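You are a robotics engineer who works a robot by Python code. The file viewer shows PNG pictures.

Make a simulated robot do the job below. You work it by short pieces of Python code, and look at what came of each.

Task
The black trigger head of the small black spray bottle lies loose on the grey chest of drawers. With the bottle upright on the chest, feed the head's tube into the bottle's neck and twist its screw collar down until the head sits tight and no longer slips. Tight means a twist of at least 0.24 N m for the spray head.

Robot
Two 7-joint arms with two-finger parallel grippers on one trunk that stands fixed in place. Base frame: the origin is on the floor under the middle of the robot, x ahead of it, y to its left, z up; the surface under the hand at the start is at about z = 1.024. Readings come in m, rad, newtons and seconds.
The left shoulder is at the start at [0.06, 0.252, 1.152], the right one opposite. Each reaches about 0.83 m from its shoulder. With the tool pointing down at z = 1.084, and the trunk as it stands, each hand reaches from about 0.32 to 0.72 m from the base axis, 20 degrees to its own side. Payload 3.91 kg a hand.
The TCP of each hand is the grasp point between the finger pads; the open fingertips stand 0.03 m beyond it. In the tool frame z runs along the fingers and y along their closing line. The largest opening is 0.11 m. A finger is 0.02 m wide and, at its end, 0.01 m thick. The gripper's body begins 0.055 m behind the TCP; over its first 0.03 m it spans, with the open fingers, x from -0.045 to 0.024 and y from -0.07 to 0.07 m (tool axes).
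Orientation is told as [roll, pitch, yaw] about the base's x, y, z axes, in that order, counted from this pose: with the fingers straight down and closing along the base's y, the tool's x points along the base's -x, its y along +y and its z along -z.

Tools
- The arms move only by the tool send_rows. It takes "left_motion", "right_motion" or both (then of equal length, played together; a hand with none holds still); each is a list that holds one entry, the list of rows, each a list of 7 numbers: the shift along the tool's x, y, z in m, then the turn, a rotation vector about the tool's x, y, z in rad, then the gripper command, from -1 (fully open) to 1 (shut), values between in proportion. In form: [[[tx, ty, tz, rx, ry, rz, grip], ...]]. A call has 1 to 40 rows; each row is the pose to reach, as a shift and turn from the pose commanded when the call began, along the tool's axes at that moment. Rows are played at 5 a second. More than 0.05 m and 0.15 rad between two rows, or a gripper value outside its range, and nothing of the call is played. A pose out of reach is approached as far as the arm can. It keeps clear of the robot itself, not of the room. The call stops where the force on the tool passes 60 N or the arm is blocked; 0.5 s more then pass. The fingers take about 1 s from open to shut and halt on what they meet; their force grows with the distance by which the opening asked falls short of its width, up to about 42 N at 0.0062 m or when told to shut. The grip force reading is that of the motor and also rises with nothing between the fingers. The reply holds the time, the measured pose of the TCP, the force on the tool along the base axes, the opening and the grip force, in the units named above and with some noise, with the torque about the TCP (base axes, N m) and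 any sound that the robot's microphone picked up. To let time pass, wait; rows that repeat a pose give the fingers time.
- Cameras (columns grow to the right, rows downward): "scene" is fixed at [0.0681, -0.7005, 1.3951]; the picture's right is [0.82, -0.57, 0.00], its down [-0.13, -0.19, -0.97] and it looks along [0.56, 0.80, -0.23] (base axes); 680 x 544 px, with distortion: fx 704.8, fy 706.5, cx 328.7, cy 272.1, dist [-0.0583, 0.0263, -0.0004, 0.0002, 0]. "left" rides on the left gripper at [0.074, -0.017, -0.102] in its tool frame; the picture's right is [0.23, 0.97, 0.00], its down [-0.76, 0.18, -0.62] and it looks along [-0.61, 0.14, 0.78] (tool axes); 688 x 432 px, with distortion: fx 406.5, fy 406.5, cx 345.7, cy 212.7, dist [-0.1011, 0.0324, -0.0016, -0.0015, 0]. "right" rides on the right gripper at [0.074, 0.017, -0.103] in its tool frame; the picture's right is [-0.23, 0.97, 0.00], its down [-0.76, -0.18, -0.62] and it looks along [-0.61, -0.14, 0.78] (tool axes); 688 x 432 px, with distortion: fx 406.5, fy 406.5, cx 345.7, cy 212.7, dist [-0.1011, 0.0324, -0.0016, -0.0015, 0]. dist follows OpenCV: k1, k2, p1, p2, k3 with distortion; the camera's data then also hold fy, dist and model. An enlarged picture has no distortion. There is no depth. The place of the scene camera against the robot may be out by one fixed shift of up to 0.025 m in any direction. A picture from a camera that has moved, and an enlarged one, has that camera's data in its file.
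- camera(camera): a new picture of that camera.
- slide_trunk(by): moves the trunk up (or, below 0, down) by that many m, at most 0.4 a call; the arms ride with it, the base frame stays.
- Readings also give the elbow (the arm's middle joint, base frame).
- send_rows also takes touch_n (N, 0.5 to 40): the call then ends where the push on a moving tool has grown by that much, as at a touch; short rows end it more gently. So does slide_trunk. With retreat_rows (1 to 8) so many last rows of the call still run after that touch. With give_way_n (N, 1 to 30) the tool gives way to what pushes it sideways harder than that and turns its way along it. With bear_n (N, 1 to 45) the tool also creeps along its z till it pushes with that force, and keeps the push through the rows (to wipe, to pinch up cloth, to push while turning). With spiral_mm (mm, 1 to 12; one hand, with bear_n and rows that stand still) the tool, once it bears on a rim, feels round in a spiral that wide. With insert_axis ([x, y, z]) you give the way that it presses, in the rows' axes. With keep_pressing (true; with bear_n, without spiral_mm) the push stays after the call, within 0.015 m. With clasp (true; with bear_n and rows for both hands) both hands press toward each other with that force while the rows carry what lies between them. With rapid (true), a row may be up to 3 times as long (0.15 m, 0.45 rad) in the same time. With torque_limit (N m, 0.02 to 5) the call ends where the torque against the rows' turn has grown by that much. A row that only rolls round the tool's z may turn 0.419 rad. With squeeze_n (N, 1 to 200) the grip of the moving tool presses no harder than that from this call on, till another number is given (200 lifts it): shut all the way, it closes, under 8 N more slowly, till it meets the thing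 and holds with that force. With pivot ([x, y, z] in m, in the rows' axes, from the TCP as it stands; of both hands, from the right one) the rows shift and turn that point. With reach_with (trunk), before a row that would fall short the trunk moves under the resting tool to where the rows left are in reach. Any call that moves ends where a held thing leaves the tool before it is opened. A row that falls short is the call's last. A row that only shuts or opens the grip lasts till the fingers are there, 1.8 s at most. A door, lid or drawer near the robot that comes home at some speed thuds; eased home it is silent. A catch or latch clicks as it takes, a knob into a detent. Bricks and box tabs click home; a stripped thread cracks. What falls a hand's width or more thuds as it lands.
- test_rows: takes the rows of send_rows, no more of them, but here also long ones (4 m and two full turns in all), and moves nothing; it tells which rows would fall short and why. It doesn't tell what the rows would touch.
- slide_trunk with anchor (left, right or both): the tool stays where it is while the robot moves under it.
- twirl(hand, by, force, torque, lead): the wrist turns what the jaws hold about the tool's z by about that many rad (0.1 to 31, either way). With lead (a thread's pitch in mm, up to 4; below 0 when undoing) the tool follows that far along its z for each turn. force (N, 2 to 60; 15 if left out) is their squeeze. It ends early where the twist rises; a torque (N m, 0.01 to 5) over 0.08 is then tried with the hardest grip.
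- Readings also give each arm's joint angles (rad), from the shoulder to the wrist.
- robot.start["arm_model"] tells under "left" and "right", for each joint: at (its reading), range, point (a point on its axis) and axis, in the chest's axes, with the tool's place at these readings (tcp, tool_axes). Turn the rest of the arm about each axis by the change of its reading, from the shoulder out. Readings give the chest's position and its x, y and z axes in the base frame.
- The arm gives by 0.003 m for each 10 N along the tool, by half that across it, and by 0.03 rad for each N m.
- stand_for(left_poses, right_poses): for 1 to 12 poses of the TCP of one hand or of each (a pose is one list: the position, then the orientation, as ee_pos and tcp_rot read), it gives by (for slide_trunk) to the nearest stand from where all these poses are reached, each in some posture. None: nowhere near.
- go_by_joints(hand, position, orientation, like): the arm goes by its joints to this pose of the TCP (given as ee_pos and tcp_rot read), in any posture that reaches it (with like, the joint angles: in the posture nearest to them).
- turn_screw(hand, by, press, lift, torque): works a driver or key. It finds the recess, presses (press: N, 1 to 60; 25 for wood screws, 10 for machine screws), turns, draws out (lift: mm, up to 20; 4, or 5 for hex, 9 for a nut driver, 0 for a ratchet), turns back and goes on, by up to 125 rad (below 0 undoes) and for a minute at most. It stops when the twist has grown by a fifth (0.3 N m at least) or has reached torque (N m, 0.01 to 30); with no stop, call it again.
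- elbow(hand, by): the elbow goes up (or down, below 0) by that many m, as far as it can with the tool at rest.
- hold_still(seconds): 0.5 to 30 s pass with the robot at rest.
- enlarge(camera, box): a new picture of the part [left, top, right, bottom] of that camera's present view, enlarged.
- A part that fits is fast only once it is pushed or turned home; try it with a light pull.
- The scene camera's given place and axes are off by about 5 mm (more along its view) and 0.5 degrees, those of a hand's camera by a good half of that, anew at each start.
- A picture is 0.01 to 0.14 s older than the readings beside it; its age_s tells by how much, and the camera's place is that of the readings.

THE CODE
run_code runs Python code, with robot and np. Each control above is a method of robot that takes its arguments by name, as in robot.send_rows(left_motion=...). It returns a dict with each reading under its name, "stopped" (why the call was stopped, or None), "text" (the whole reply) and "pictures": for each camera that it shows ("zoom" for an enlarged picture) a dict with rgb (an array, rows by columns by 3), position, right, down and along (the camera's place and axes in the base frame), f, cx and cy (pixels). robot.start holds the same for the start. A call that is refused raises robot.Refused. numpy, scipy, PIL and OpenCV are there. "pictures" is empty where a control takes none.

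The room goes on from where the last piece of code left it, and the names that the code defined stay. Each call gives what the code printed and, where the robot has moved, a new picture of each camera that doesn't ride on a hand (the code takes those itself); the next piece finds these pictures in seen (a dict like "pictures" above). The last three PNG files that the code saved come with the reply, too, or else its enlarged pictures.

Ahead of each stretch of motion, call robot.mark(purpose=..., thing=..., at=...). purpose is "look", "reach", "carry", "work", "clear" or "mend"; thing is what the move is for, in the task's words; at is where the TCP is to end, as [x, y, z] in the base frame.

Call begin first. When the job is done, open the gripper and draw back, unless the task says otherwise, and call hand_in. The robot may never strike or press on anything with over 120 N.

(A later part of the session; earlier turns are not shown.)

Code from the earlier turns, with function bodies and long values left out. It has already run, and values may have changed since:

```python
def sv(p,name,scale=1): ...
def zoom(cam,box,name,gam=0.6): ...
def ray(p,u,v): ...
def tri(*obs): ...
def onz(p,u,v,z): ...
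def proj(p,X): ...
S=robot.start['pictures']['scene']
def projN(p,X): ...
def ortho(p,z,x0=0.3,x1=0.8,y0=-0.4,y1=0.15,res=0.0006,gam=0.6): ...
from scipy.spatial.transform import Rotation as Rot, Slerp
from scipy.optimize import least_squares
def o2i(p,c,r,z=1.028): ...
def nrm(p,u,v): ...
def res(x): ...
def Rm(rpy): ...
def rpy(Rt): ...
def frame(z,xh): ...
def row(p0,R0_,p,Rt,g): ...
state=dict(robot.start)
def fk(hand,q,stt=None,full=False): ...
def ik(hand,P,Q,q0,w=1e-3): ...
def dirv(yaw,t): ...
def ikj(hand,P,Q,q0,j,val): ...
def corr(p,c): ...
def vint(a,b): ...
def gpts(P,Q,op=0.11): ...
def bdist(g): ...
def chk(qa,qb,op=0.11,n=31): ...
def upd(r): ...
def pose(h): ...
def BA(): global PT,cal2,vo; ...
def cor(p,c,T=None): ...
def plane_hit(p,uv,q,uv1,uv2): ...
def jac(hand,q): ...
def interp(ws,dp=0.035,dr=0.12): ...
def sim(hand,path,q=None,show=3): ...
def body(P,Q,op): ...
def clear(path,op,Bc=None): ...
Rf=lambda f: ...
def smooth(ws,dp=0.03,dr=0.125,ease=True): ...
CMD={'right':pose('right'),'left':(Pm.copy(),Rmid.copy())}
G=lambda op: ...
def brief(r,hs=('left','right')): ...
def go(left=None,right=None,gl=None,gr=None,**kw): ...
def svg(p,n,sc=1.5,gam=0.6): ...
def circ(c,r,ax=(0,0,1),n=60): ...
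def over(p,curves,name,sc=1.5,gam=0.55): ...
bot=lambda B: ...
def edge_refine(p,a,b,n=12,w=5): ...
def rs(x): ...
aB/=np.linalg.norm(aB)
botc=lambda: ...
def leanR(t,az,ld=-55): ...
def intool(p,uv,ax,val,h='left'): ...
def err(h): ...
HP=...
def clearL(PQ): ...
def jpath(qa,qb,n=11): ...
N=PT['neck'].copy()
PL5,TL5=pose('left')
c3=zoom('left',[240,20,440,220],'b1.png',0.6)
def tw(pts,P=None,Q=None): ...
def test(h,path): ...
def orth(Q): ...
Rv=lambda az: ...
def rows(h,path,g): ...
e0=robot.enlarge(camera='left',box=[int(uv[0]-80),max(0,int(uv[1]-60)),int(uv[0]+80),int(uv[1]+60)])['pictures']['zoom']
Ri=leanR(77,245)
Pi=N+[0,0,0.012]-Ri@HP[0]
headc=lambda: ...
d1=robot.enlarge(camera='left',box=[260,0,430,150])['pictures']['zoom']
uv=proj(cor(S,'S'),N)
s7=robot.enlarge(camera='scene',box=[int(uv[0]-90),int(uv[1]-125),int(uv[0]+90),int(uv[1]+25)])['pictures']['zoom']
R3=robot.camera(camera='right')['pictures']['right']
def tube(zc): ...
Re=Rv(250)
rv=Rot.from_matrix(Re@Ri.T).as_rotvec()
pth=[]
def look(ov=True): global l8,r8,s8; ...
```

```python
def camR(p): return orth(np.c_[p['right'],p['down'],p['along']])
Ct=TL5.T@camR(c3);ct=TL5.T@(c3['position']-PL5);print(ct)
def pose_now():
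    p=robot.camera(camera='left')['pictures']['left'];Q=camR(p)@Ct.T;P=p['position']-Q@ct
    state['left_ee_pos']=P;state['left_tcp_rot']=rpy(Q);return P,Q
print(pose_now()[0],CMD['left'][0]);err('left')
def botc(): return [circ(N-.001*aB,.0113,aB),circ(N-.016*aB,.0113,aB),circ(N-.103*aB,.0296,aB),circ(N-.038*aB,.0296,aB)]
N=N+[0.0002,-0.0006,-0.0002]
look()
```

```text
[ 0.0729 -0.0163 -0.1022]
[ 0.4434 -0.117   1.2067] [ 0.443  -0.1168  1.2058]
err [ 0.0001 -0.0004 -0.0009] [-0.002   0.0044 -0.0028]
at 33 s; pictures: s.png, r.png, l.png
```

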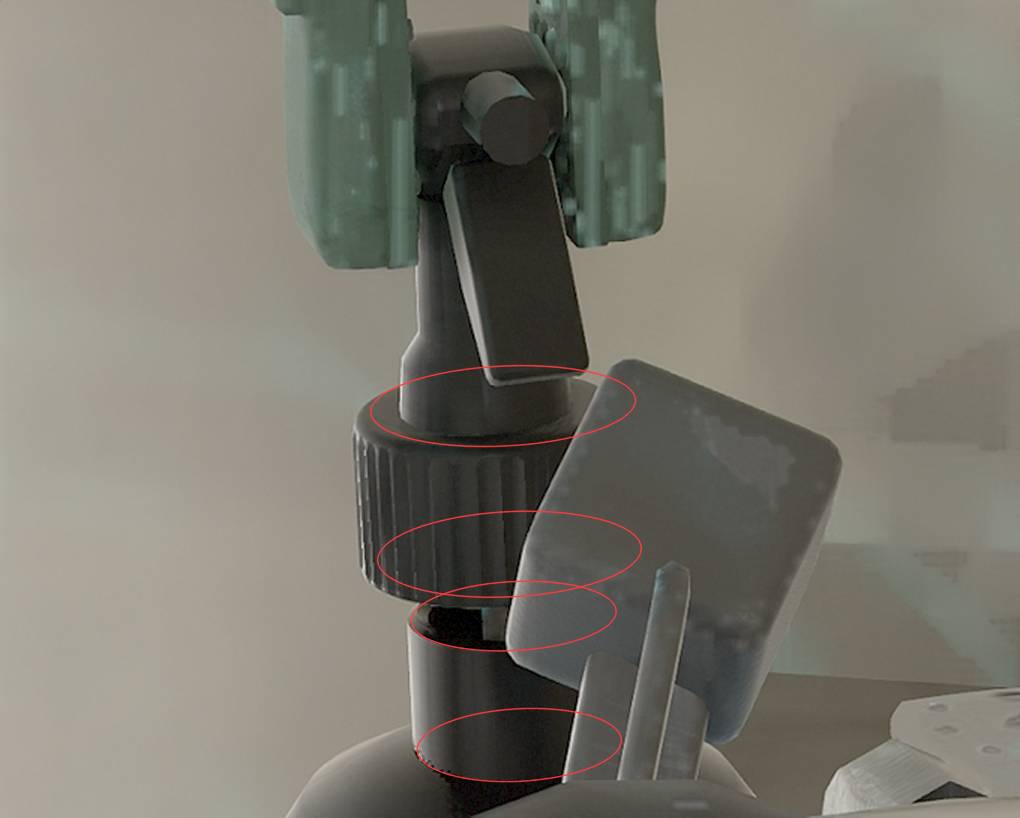

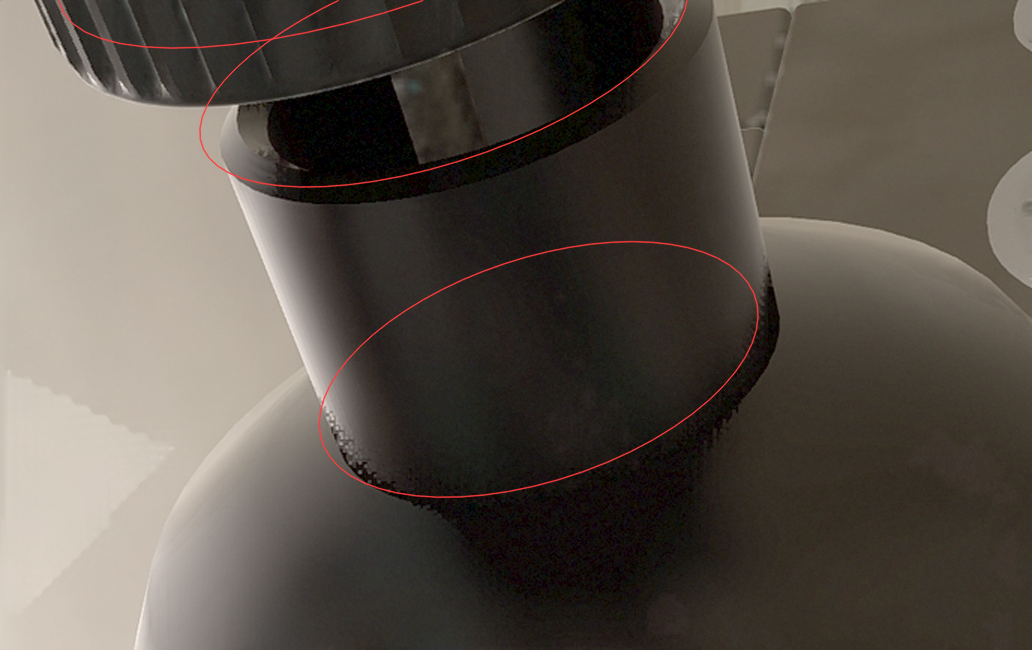

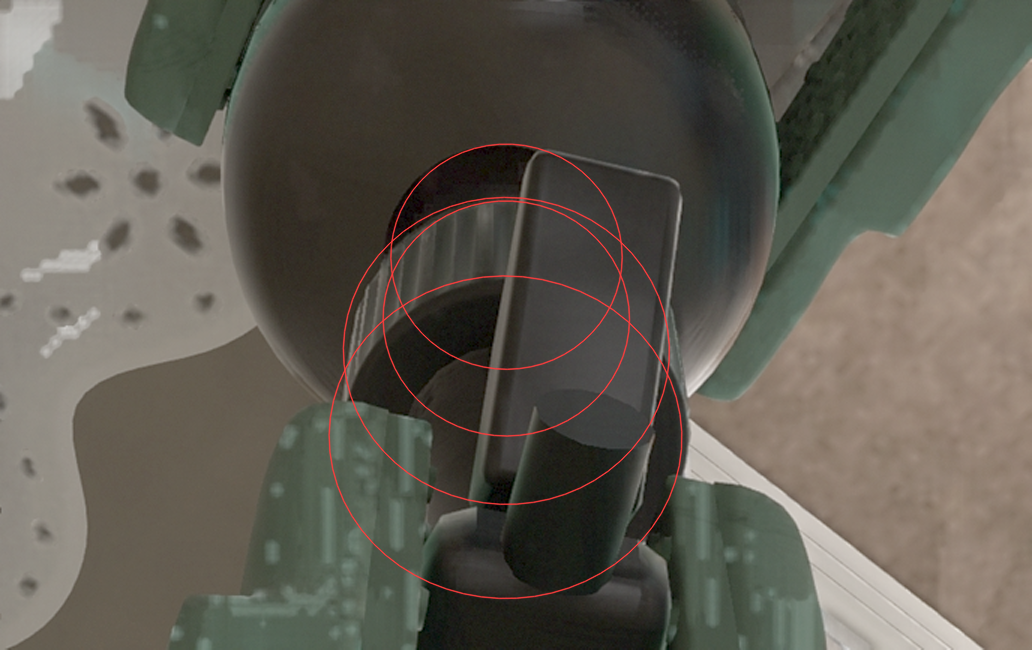

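```python
cams={'R':cor(r8,'R'),'S':cor(s8,'S'),'L':cor(l8,'L')}
E=[('R','cb',[(100,88),(150,103),(200,106),(260,102),(330,91),(390,75),(460,50),(520,22),(555,3)]),('R','cs',[(35,3),(68,62)]),
('R','nc',[(232,178),(270,195),(350,203),(450,190),(550,156),(650,103),(700,58)]),('R','ns',[(240,200),(320,385),(722,60),(762,235)]),
('S','cb',[(385,594),(420,603),(470,607),(510,605)]),('S','cs',[(353,440),(360,570)]),('S','st',[(400,390),(572,400)]),('S','nc',[(420,636),(450,647),(495,650)]),('S','ns',[(408,635),(413,740)]),('S','nb',[(440,768),(480,777),(520,777)]),
('L','cb',[(385,257),(400,238),(430,217),(480,202),(515,200)]),('L','cs',[(346,385),(688,410)]),('L','nb',[(390,225),(410,187),(450,155),(500,146)])]
def rs(x):
    n,c=x[:3],x[3:6];rn,rc,h,rst=x[6:10];o_=[]
    for cam,k,pts in E:
        p=cams[cam];i='RSL'.index(cam);sh=x[10+2*i]*p['right']+x[11+2*i]*p['down']
        for uv in pts:
            o,d=ray(p,(uv[0]+.5)/1.5-.5,(uv[1]+.5)/1.5-.5);o=o+sh
            if k in('cs','ns','st'):
                m=np.cross(aB,d);o_.append(abs(((n if k=='ns' else c)-o)@m)/np.linalg.norm(m)-{'cs':rc,'ns':rn,'st':rst}[k])
            else:
                cc,rr={'cb':(c,rc-0.0002),'nc':(n-.001*aB,rn),'nb':(n-h*aB,rn)}[k];X=o+d*((cc-o)@aB)/(d@aB);v=(X-cc)/np.linalg.norm(X-cc)
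                m=np.cross(np.cross(aB,v),d);m/=np.linalg.norm(m);o_.append((np.linalg.norm(X-cc)-rr)*abs(v@m))
    return np.r_[np.array(o_)/0.00012,x[10:]/0.001]
s=least_squares(rs,np.r_[N,N+.005*aB,.0113,.0145,.016,.0095,np.zeros(6)]);x=s.x
print(s.cost,'neck',x[:3],'collar-neck',x[3:6]-x[:3],x[6:]);off=x[3:6]-x[:3];offp=off-aB*(off@aB);print('lateral',offp,'gap',off@aB)
Cv=np.linalg.inv(s.jac.T@s.jac);D=np.c_[-np.eye(3),np.eye(3),np.zeros((3,10))];print(np.sqrt(np.diag(D@Cv@D.T)))
```

```text
17.609346213169 neck [ 0.4445 -0.1202  1.134 ] collar-neck [-0.0013  0.0011  0.0051] [ 0.0112  0.0146  0.0155  0.0094 -0.0008 -0.0005  0.0008  0.0004  0.0005
 -0.0004]
lateral [-0.0012  0.0009 -0.0001] gap 0.005121857467954307
[0.0001 0.0002 0.0001]
at 33 s; pictures: none, as the robot has not moved
```

```python
P0,Q0=CMD['left'];P1=P0-offp
pth=[(P1-aB*dz,Q0) for dz in np.arange(0.001,0.0181,0.0015)]
robot.mark(purpose='work',thing="screw collar onto the bottle's neck",at=(P1-0.012*aB).tolist())
r=go(left=pth,gl=1,touch_n=4);print(r['text'][:200])
P,Q=pose_now();print('sunk',(P1-P)@aB+0.0009,'lat',(P-P1)-aB*((P-P1)@aB))
look(False)
```

```text
t 36.2 stopped stopped in row 12 (left hand): the force on the tool changed by as much as was asked; the commanded pose now lies on the row's line, as far along as the tool got
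left ee_pos=[0.4438, -0.1175, 1.1921] tcp_rot=[-0.025, 0.037, 1.223] ft_force=[1.3, 0.5, 0.2] ft_torque=[0.07, -0.02, -0.06] opening=0.0161 finger_force=24.4 joint angles=[2.592, -0.145, -1.63, 1.124, 2.152, -1.644, 2.512] elbow=[0.3307, 0.1753, 1.3306]
right ee_pos=[0.4376, -0.134, 1.0798] tcp_rot=[0.148, 1.358, -2.016] ft_force=[-0.1, 0.4, 0.3] ft_torque=[0.09, -0.06, 0.01] opening=0.0583 finger_force=24.7 joint angles=[-0.394, 2.068, 0.595, 2.438, -0.794, -0.316, -0.744] elbow=[0.2061, -0.5354, 1.2478]
left joints allow a turn about the tool's z of [5.585, -0.524]
chest position [0.0413, 0.0006, 1.1609]
stopped in row 12 (left hand) the force on the tool changed by as much as was asked; the commanded pose now lies on the row's line, as far along as the tool got
clock: 36.2
left_ee_pos: [0.4438, -0.1175, 1.1921]
left_tcp_rot: [-0.025, 0.037, 1.223]
left_ft_force: [1.3, 0.5, 0.2]
left_ft_torque: [0.07, -0.02, -0.06]
left_opening: 0.0161
left_finger_force: 24.4
sunk 0.01455632616349715 lat [ 0.0001 -0.0009  0.    ]
at 36 s; pictures: scene, s.png, r.png, l.png
```

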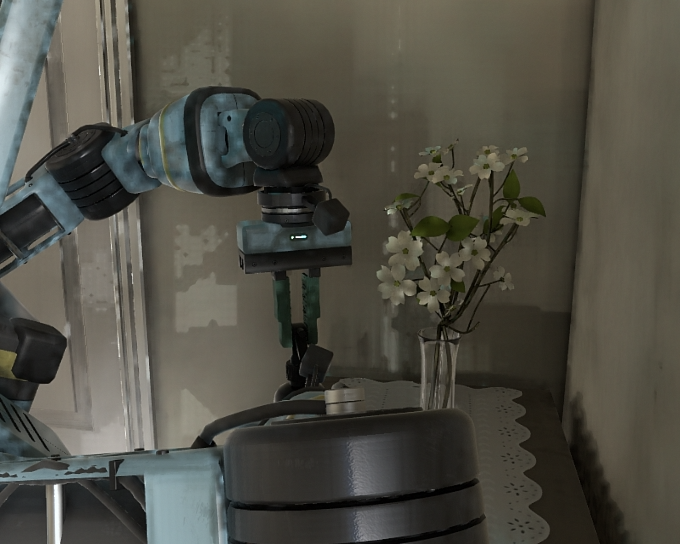

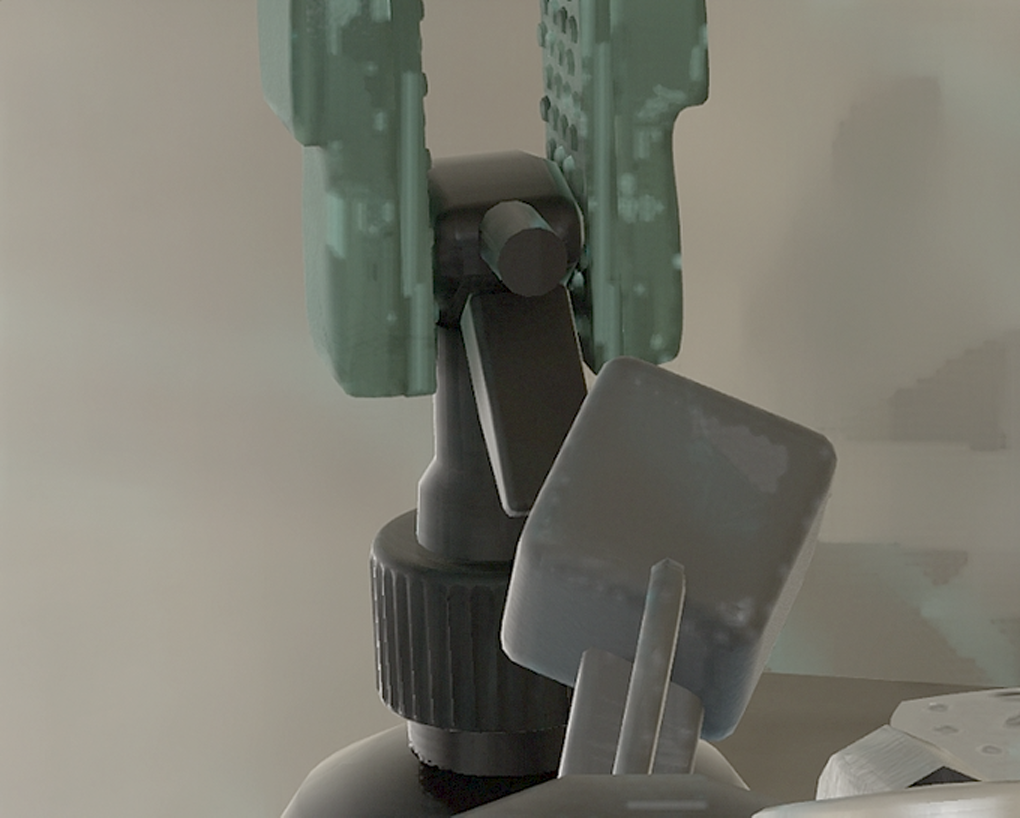

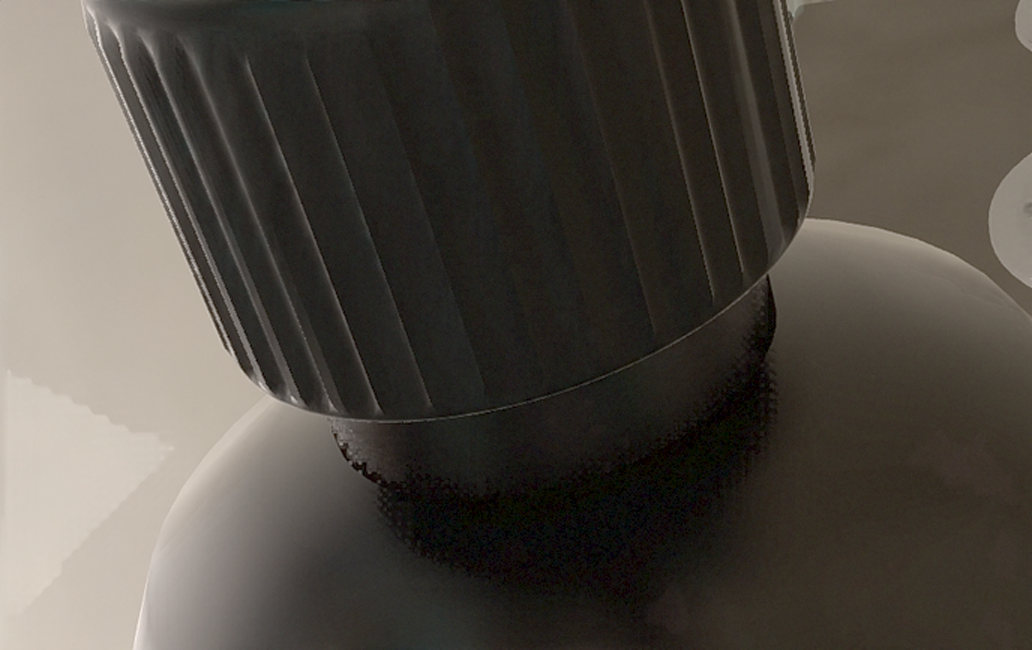

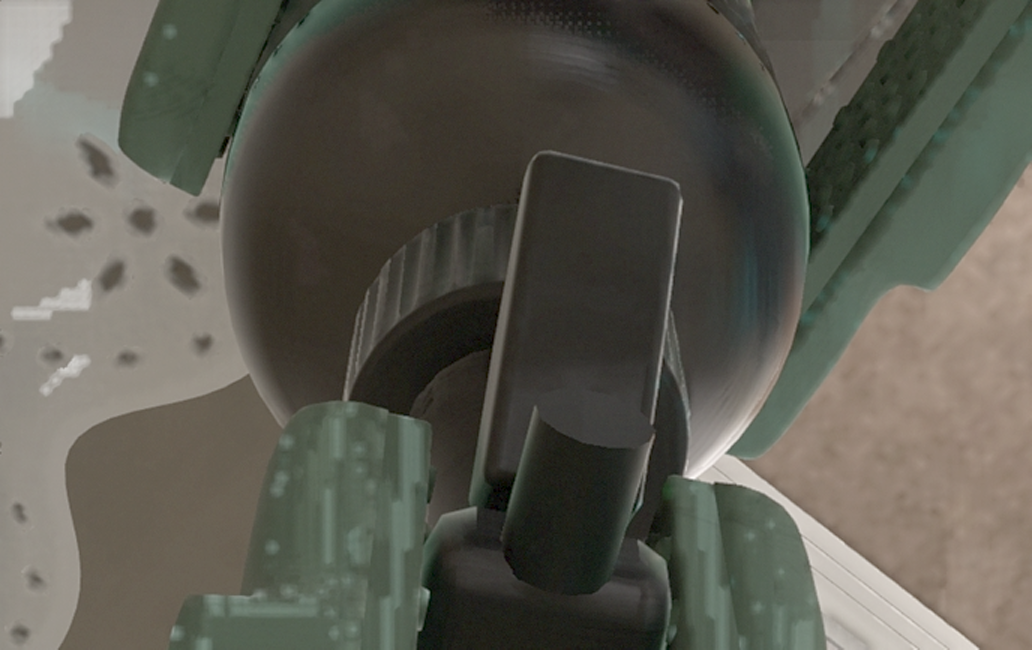

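```python
Pc=P1-aB*((P1-P)@aB);CMD['left']=(Pc,Q0);Pseat=P.copy();Qseat=Q.copy()
ang=np.r_[0.1,np.arange(0.3,4.41,0.205),4.5]
robot.mark(purpose='work',thing='screw collar',at=(Pc-0.002*aB).tolist())
rw=[[[0,0,0,0,0,float(a),1] for a in ang]]
try: r=robot.send_rows(left_motion=rw,bear_n=4,torque_limit=0.15,pivot=[-0.0008,0,0])
except robot.Refused as e:
    print(e);rw=[[[0,0,0,0,0,float(a),1] for a in np.linspace(0,4.5,32)[1:]]];r=robot.send_rows(left_motion=rw,bear_n=4,torque_limit=0.15,pivot=[-0.0008,0,0])
upd(r);brief(r)
P,Q=pose_now();print('sunk',(Pseat-P)@aB,'lat',(P-Pseat)-aB*((P-Pseat)@aB),'az',np.degrees(np.arctan2(Q[1,0],Q[0,0])),Q[:,2])
look(False)
```

```text
t 41.3 stopped None
left ee_pos=[0.4456, -0.1179, 1.1899] tcp_rot=[0.037, 0.022, 2.996] ft_force=[0.7, 1.5, 3.7] ft_torque=[0.06, -0.09, 0.07] opening=0.0161 finger_force=24.7 joint angles=[2.278, -0.201, -1.157, 1.124, 1.656, -1.96, -1.89] elbow=[0.3655, 0.1594, 1.2472]
right ee_pos=[0.4374, -0.1344, 1.0786] tcp_rot=[0.136, 1.36, -2.027] ft_force=[-0.4, -0.8, 0.1] ft_torque=[0.08, -0.01, -0.06] opening=0.0583 finger_force=24.6 joint angles=[-0.396, 2.068, 0.595, 2.438, -0.794, -0.318, -0.744] elbow=[0.2057, -0.5408, 1.2506]
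left joints allow a turn about the tool's z of [1.047, -4.887]
chest position [0.0413, 0.0006, 1.1609]
sunk 0.0028855065353409516 lat [ 0.0012  0.0026 -0.0001] az -8.303400841560821 [ 0.0145 -0.0405 -0.9991]
at 41 s; pictures: scene, s.png, r.png, l.png
```

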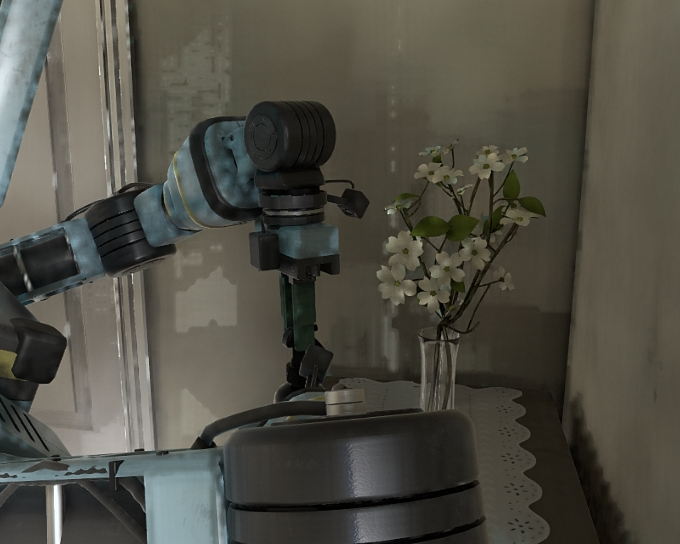

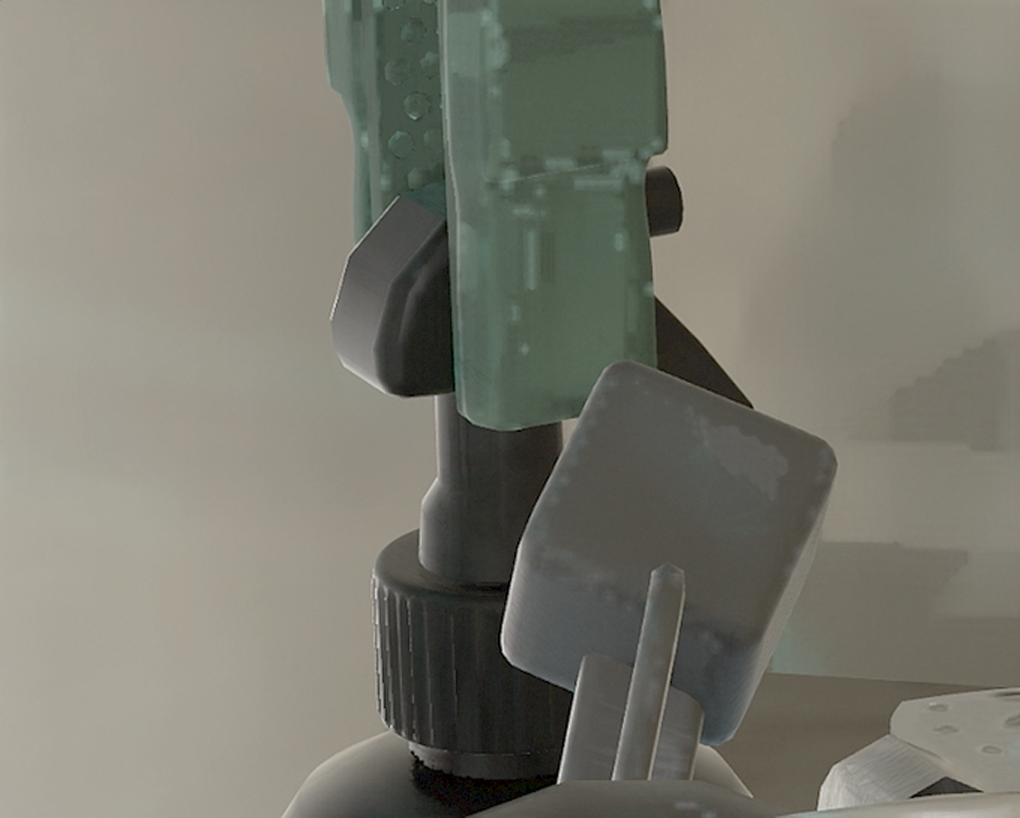

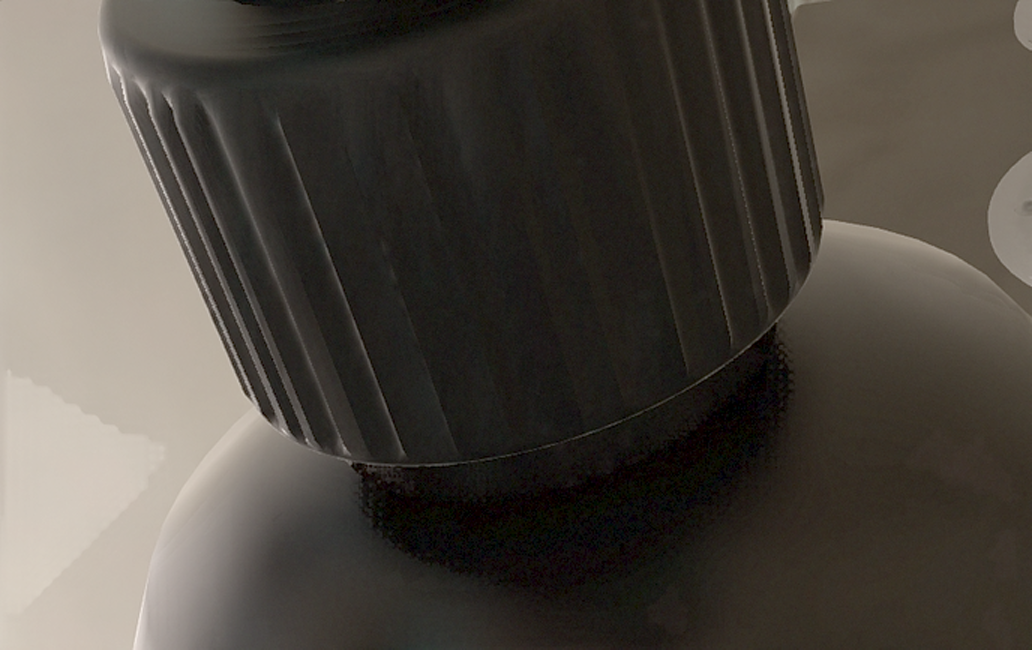

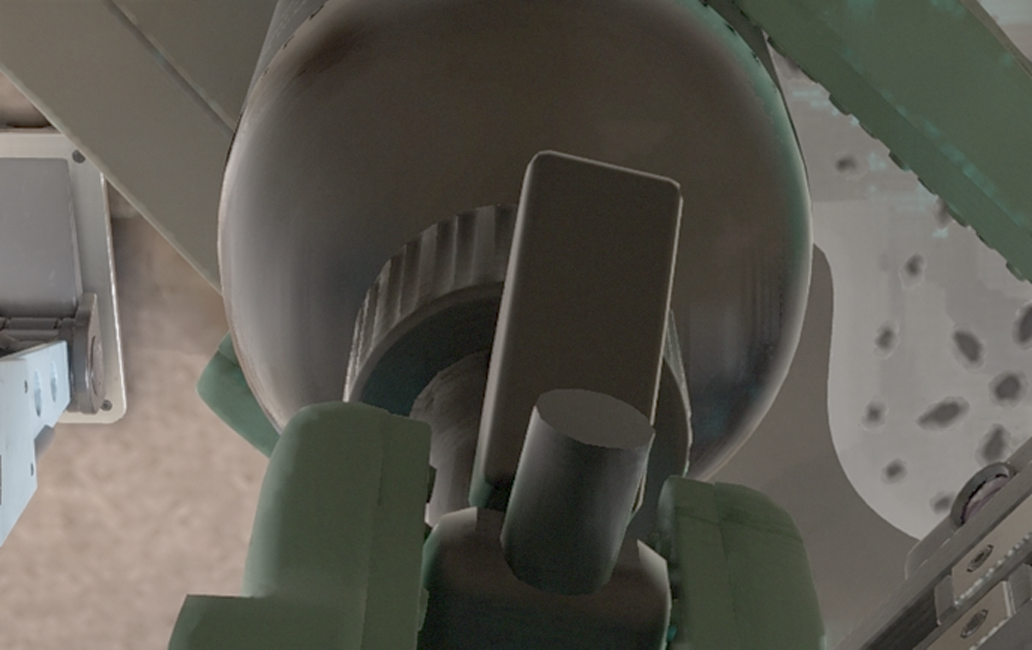

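```python
Pn=np.array(r['left_ee_pos'])
f=np.r_[0.04,np.linspace(0.14,0.96,8),1.0]
rw=[[0,0,0,0,0,0,G(0.076)]]+[[-0.0008*k,0,0.030*k,0,0,-np.pi*k,G(0.076) if k<0.9 else G(0.05)] for k in f]+[[-0.0008,0,0.0325,0,0,-np.pi,G(0.045)],[-0.0008,0,0.0325,0,0,-np.pi,1]]
rw=[[[float(x) for x in w] for w in rw]]
t=robot.test_rows(left_motion=rw)['text'];print(t);assert 'every' in t
robot.mark(purpose='reach',thing='screw collar',at=(Pn-0.0325*aB).tolist())
r=upd(robot.send_rows(left_motion=rw,squeeze_n=30));brief(r)
look(False)
```

```text
every row is in reach
Traceback (most recent call last):
  File "code50", line 8, in <module>
    r=upd(robot.send_rows(left_motion=rw,squeeze_n=30));brief(r)
          ~~~~~~~~~~~~~~~^^^^^^^^^^^^^^^^^^^^^^^^^^^^^
Refused: row 3 steps farther than a row can; nothing moved
at 41 s; pictures: scene
```

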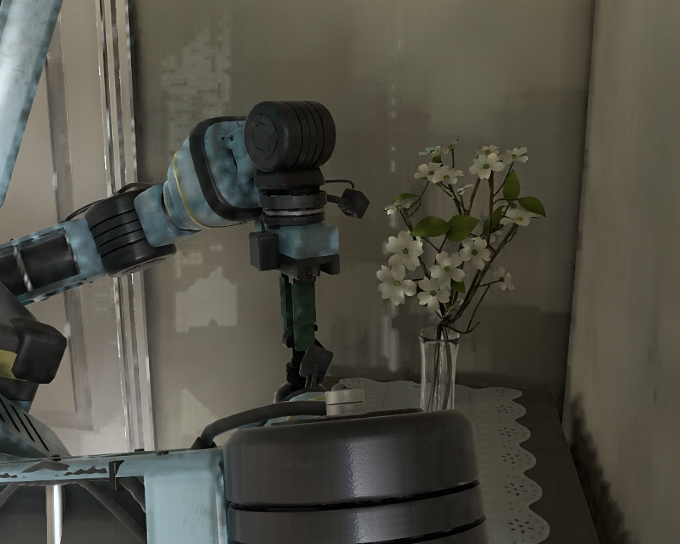

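```python
rw=[[0,0,0,0,0,0,G(0.076)]]+[[0,0,0,0,0,-a,G(0.076)] for a in np.r_[0.15,np.linspace(0.48,2.65,7)]]
rw+=[[-0.0008*k,0,0.0325*k,0,0,-a,G(o)] for k,a,o in [(0.2,2.795,0.066),(0.48,2.94,0.056),(0.76,3.07,0.048),(0.95,np.pi,0.044),(1,np.pi,0.04)]]+[[-0.0008,0,0.0325,0,0,-np.pi,1]]
rw=[[[float(x) for x in w] for w in rw]]
t=robot.test_rows(left_motion=rw)['text'];print(t);assert 'every' in t
robot.mark(purpose='reach',thing='screw collar',at=(Pn-0.0325*aB).tolist())
r=upd(robot.send_rows(left_motion=rw,squeeze_n=30));brief(r)
look(False)
```

```text
every row is in reach
t 45.6 stopped None
left ee_pos=[0.4452, -0.1182, 1.156] tcp_rot=[-0.044, -0.017, -0.14] ft_force=[0.7, 1.0, 0.9] ft_torque=[0.01, -0.01, -0.02] opening=0.028 finger_force=27.5 joint angles=[2.576, -0.131, -1.707, 1.204, 2.168, -1.543, 1.162] elbow=[0.3355, 0.1788, 1.324]
right ee_pos=[0.4378, -0.1343, 1.0786] tcp_rot=[0.138, 1.359, -2.025] ft_force=[0.1, -0.3, 0.5] ft_torque=[0.02, 0.05, 0.01] opening=0.0583 finger_force=24.9 joint angles=[-0.394, 2.07, 0.595, 2.436, -0.792, -0.314, -0.744] elbow=[0.2059, -0.5351, 1.2511]
left joints allow a turn about the tool's z of [4.189, -1.92]
chest position [0.0413, 0.0006, 1.1611]
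at 46 s; pictures: scene, s.png, r.png, l.png
```

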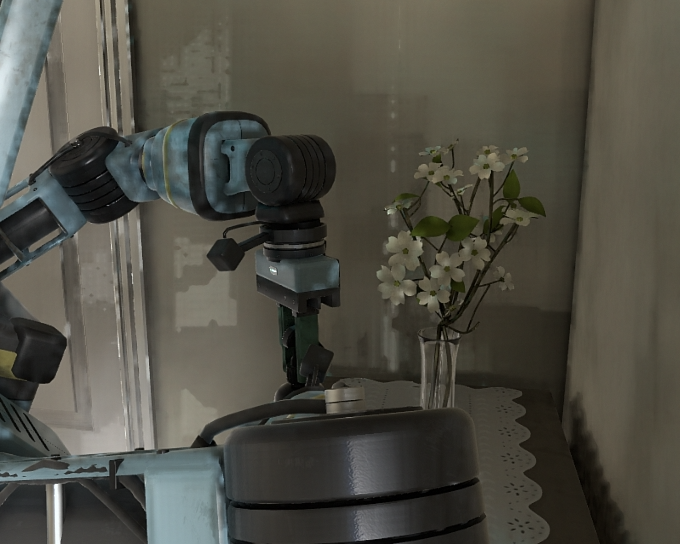

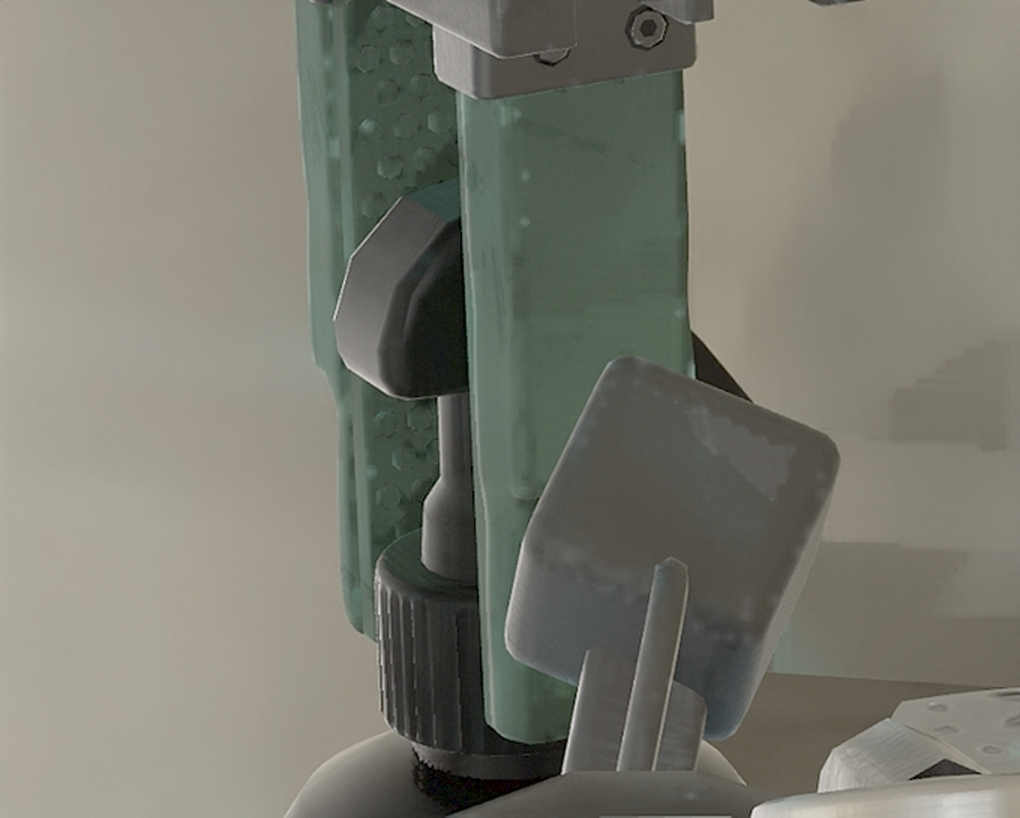

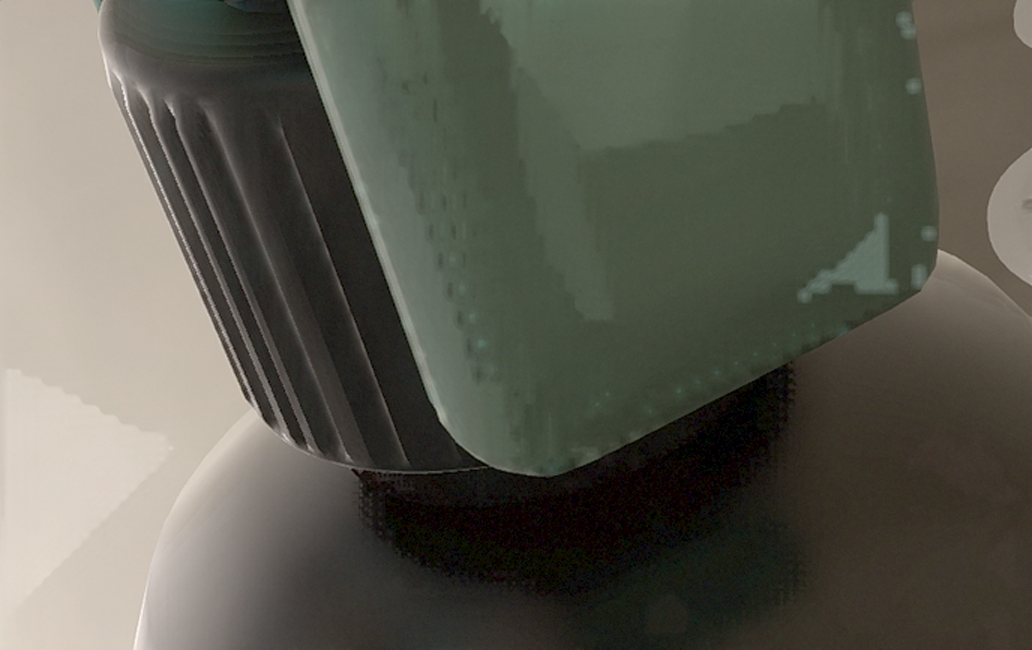

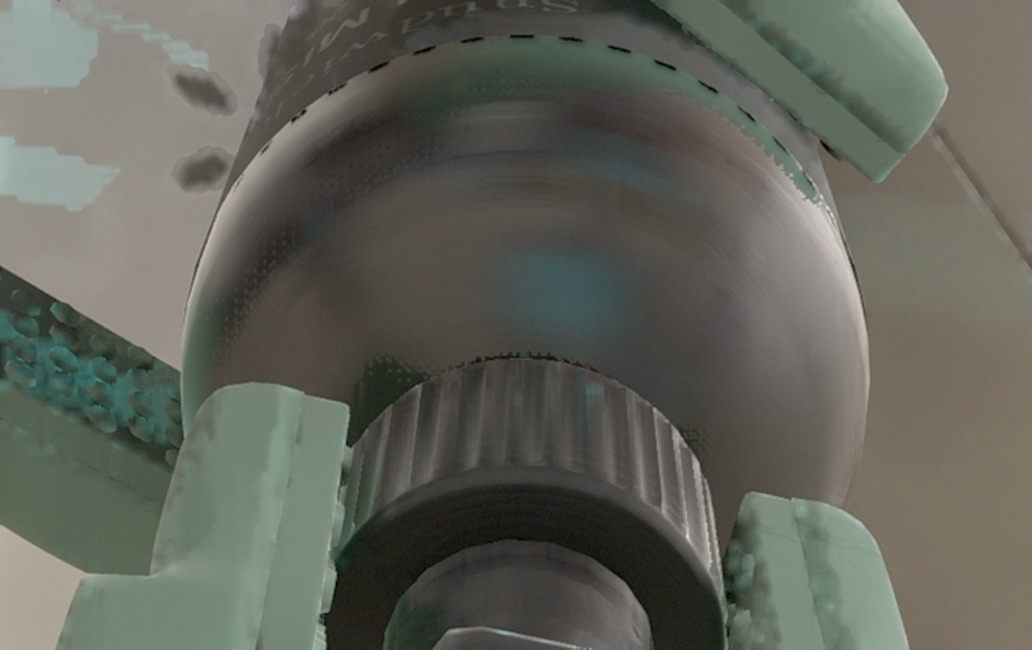

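```python
def az_(): Q=Rm(r['left_tcp_rot']);return np.arctan2(Q[1,0],Q[0,0])
a0=az_();Pn=np.array(r['left_ee_pos']);l_before=l8
rw=[[[0,0,float(a*0.00051),0,0,float(a),1] for a in np.linspace(0,3.9,37)[1:]]]
t=robot.test_rows(left_motion=rw)['text'];print(t)
robot.mark(purpose='work',thing='screw collar',at=(Pn-0.002*aB).tolist())
r=upd(robot.send_rows(left_motion=rw,torque_limit=0.15));brief(r);print('turned',(a0-az_())%(2*np.pi))
look(False)
```

```text
every row is in reach
t 53.2 stopped None
left ee_pos=[0.4469, -0.1197, 1.1526] tcp_rot=[0.008, 0.039, 2.247] ft_force=[0.7, 1.3, 3.3] ft_torque=[0.29, -0.19, 0.05] opening=0.028 finger_force=27.2 joint angles=[2.32, -0.148, -1.349, 1.201, 1.789, -1.799, -2.627] elbow=[0.3672, 0.1744, 1.2567]
right ee_pos=[0.4379, -0.1344, 1.0786] tcp_rot=[0.138, 1.354, -2.026] ft_force=[0.6, 0.2, 1.2] ft_torque=[-0.08, 0.07, -0.06] opening=0.0583 finger_force=25.0 joint angles=[-0.387, 2.073, 0.59, 2.436, -0.785, -0.316, -0.747] elbow=[0.207, -0.5348, 1.2524]
left joints allow a turn about the tool's z of [0.349, -5.76]
chest position [0.0412, 0.0007, 1.161]
turned 3.8961853071795867
at 53 s; pictures: scene, s.png, r.png, l.png
```

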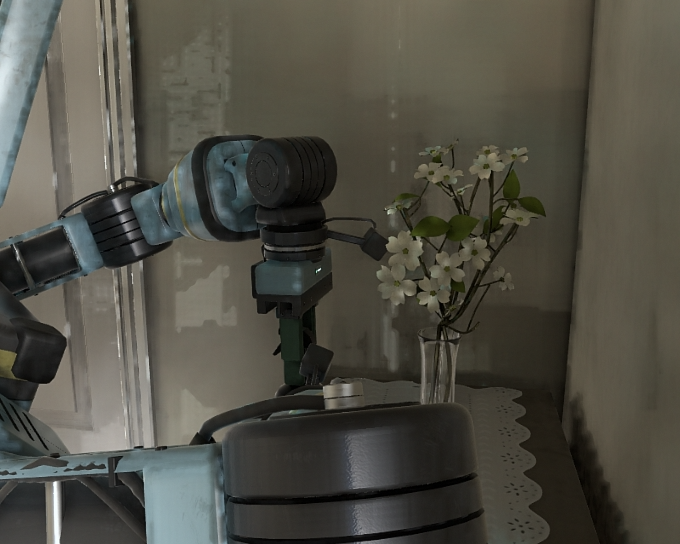

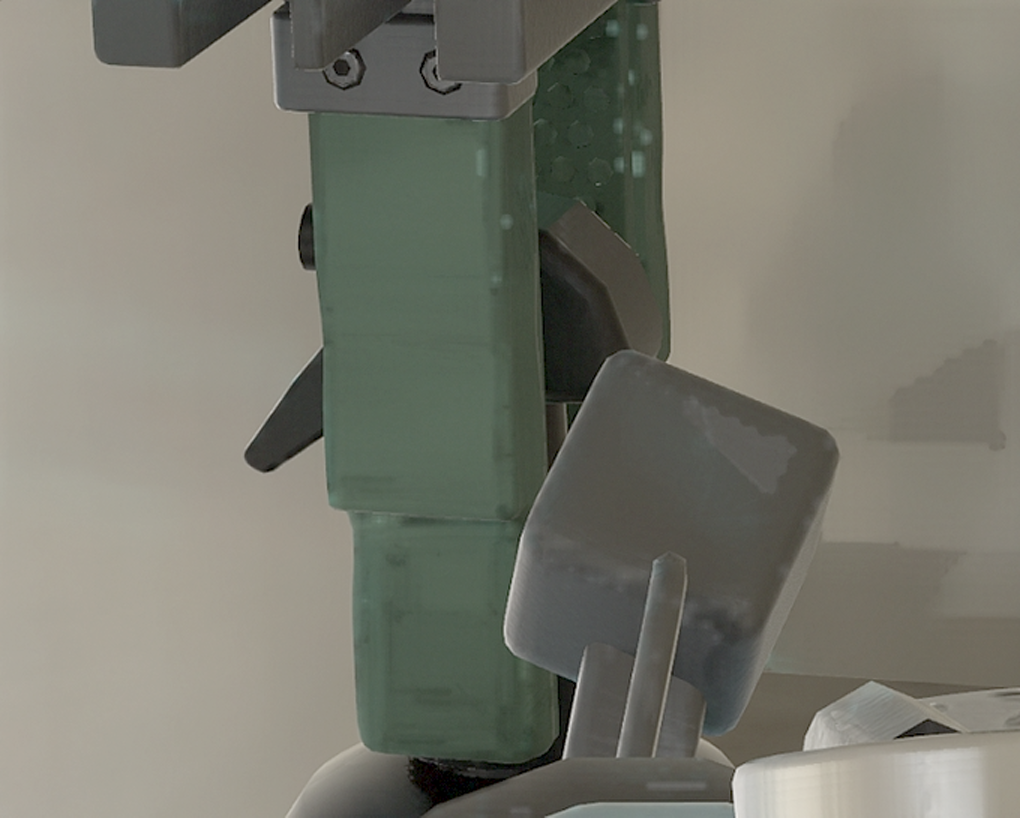

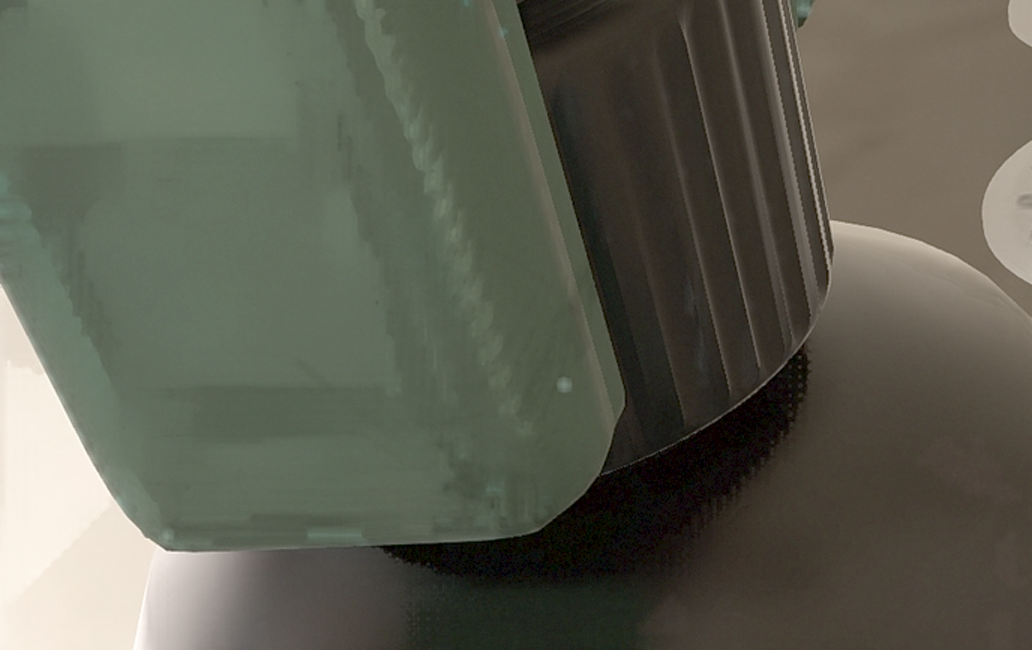

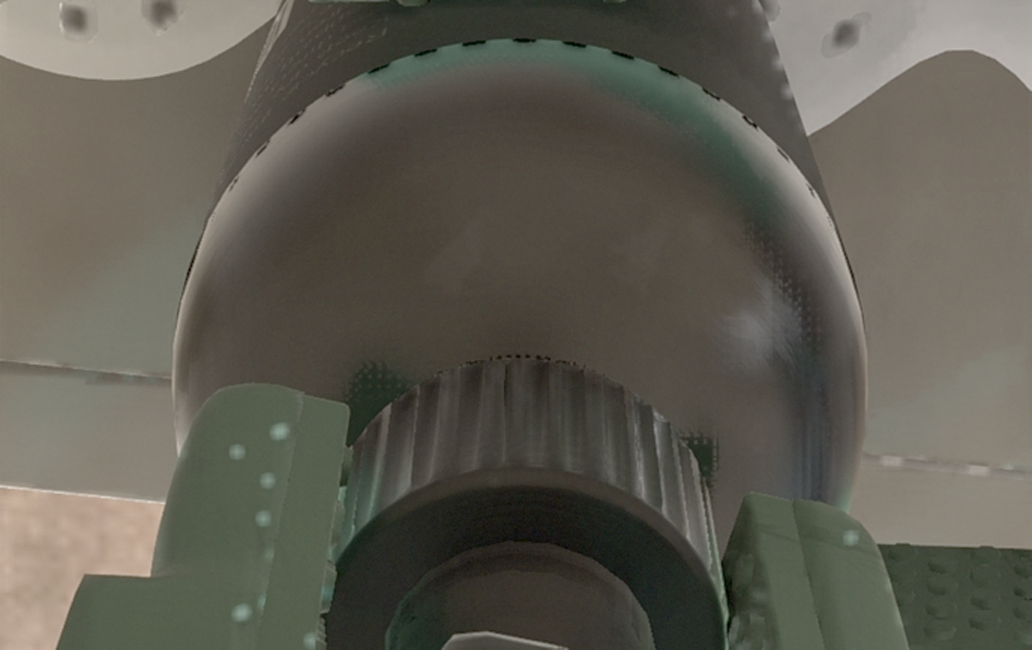

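```python
Pn=np.array(r['left_ee_pos'])
rw=[[0,0,0,0,0,0,G(0.076)]]+[[0,0,0,0,0,-a,G(0.076)] for a in np.r_[0.15,np.linspace(0.48,2.65,7)]]
rw+=[[0,0,0,0,0,-2.92,G(0.06)],[0,0,0,0,0,-3.08,G(0.048)],[0,0,0,0,0,-np.pi,G(0.04)],[0,0,0,0,0,-np.pi,1]]
rw=[[[float(x) for x in w] for w in rw]]
robot.mark(purpose='reach',thing='screw collar',at=Pn.tolist())
r=upd(robot.send_rows(left_motion=rw));brief(r)
assert not r['stopped'] and abs(r['left_opening']-0.028)<0.0015
a0=az_()
rw=[[[0,0,float(a*0.00045),0,0,float(a),1] for a in np.linspace(0,3.0,41)[1:]]]
robot.mark(purpose='work',thing='screw collar',at=(Pn-0.001*aB).tolist())
r=upd(robot.send_rows(left_motion=rw,torque_limit=0.15));brief(r);print('turned',(a0-az_())%(2*np.pi),'twist',np.array(r['left_ft_torque'])@aB)
look(False)
```

```text
t 57.3 stopped None
left ee_pos=[0.444, -0.1203, 1.1535] tcp_rot=[-0.016, -0.044, -0.893] ft_force=[0.9, 0.2, 0.3] ft_torque=[-0.02, -0.03, -0.02] opening=0.028 finger_force=26.4 joint angles=[2.496, -0.127, -1.604, 1.208, 2.051, -1.607, 0.452] elbow=[0.3468, 0.18, 1.3034]
right ee_pos=[0.4379, -0.1343, 1.0785] tcp_rot=[0.145, 1.356, -2.019] ft_force=[0.6, -1.6, 0.3] ft_torque=[0.03, 0.0, -0.04] opening=0.0583 finger_force=25.1 joint angles=[-0.4, 2.07, 0.597, 2.435, -0.796, -0.316, -0.744] elbow=[0.2063, -0.5348, 1.2482]
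left joints allow a turn about the tool's z of [3.491, -2.618]
chest position [0.0411, 0.0002, 1.1613]
t 59.8 stopped stopped in row 10 (left hand): the torque grew by the amount asked; the commanded pose is now the measured one
left ee_pos=[0.444, -0.1203, 1.1532] tcp_rot=[0.008, -0.039, -1.564] ft_force=[0.2, 0.6, 0.2] ft_torque=[0.0, 0.05, -0.15] opening=0.028 finger_force=26.0 joint angles=[2.452, -0.131, -1.538, 1.199, 1.988, -1.662, -0.199] elbow=[0.3551, 0.1793, 1.2919]
right ee_pos=[0.4393, -0.1348, 1.0786] tcp_rot=[0.15, 1.356, -2.014] ft_force=[0.2, -0.6, 0.7] ft_torque=[-0.01, 0.0, 0.17] opening=0.0583 finger_force=25.5 joint angles=[-0.389, 2.072, 0.593, 2.436, -0.791, -0.312, -0.745] elbow=[0.2063, -0.5348, 1.2482]
left joints allow a turn about the tool's z of [2.793, -3.316]
chest position [0.0413, -0.001, 1.1605]
stopped in row 10 (left hand) the torque grew by the amount asked; the commanded pose is now the measured one
turned 0.671 twist -0.14776635690350645
at 60 s; pictures: scene, s.png, r.png, l.png
```

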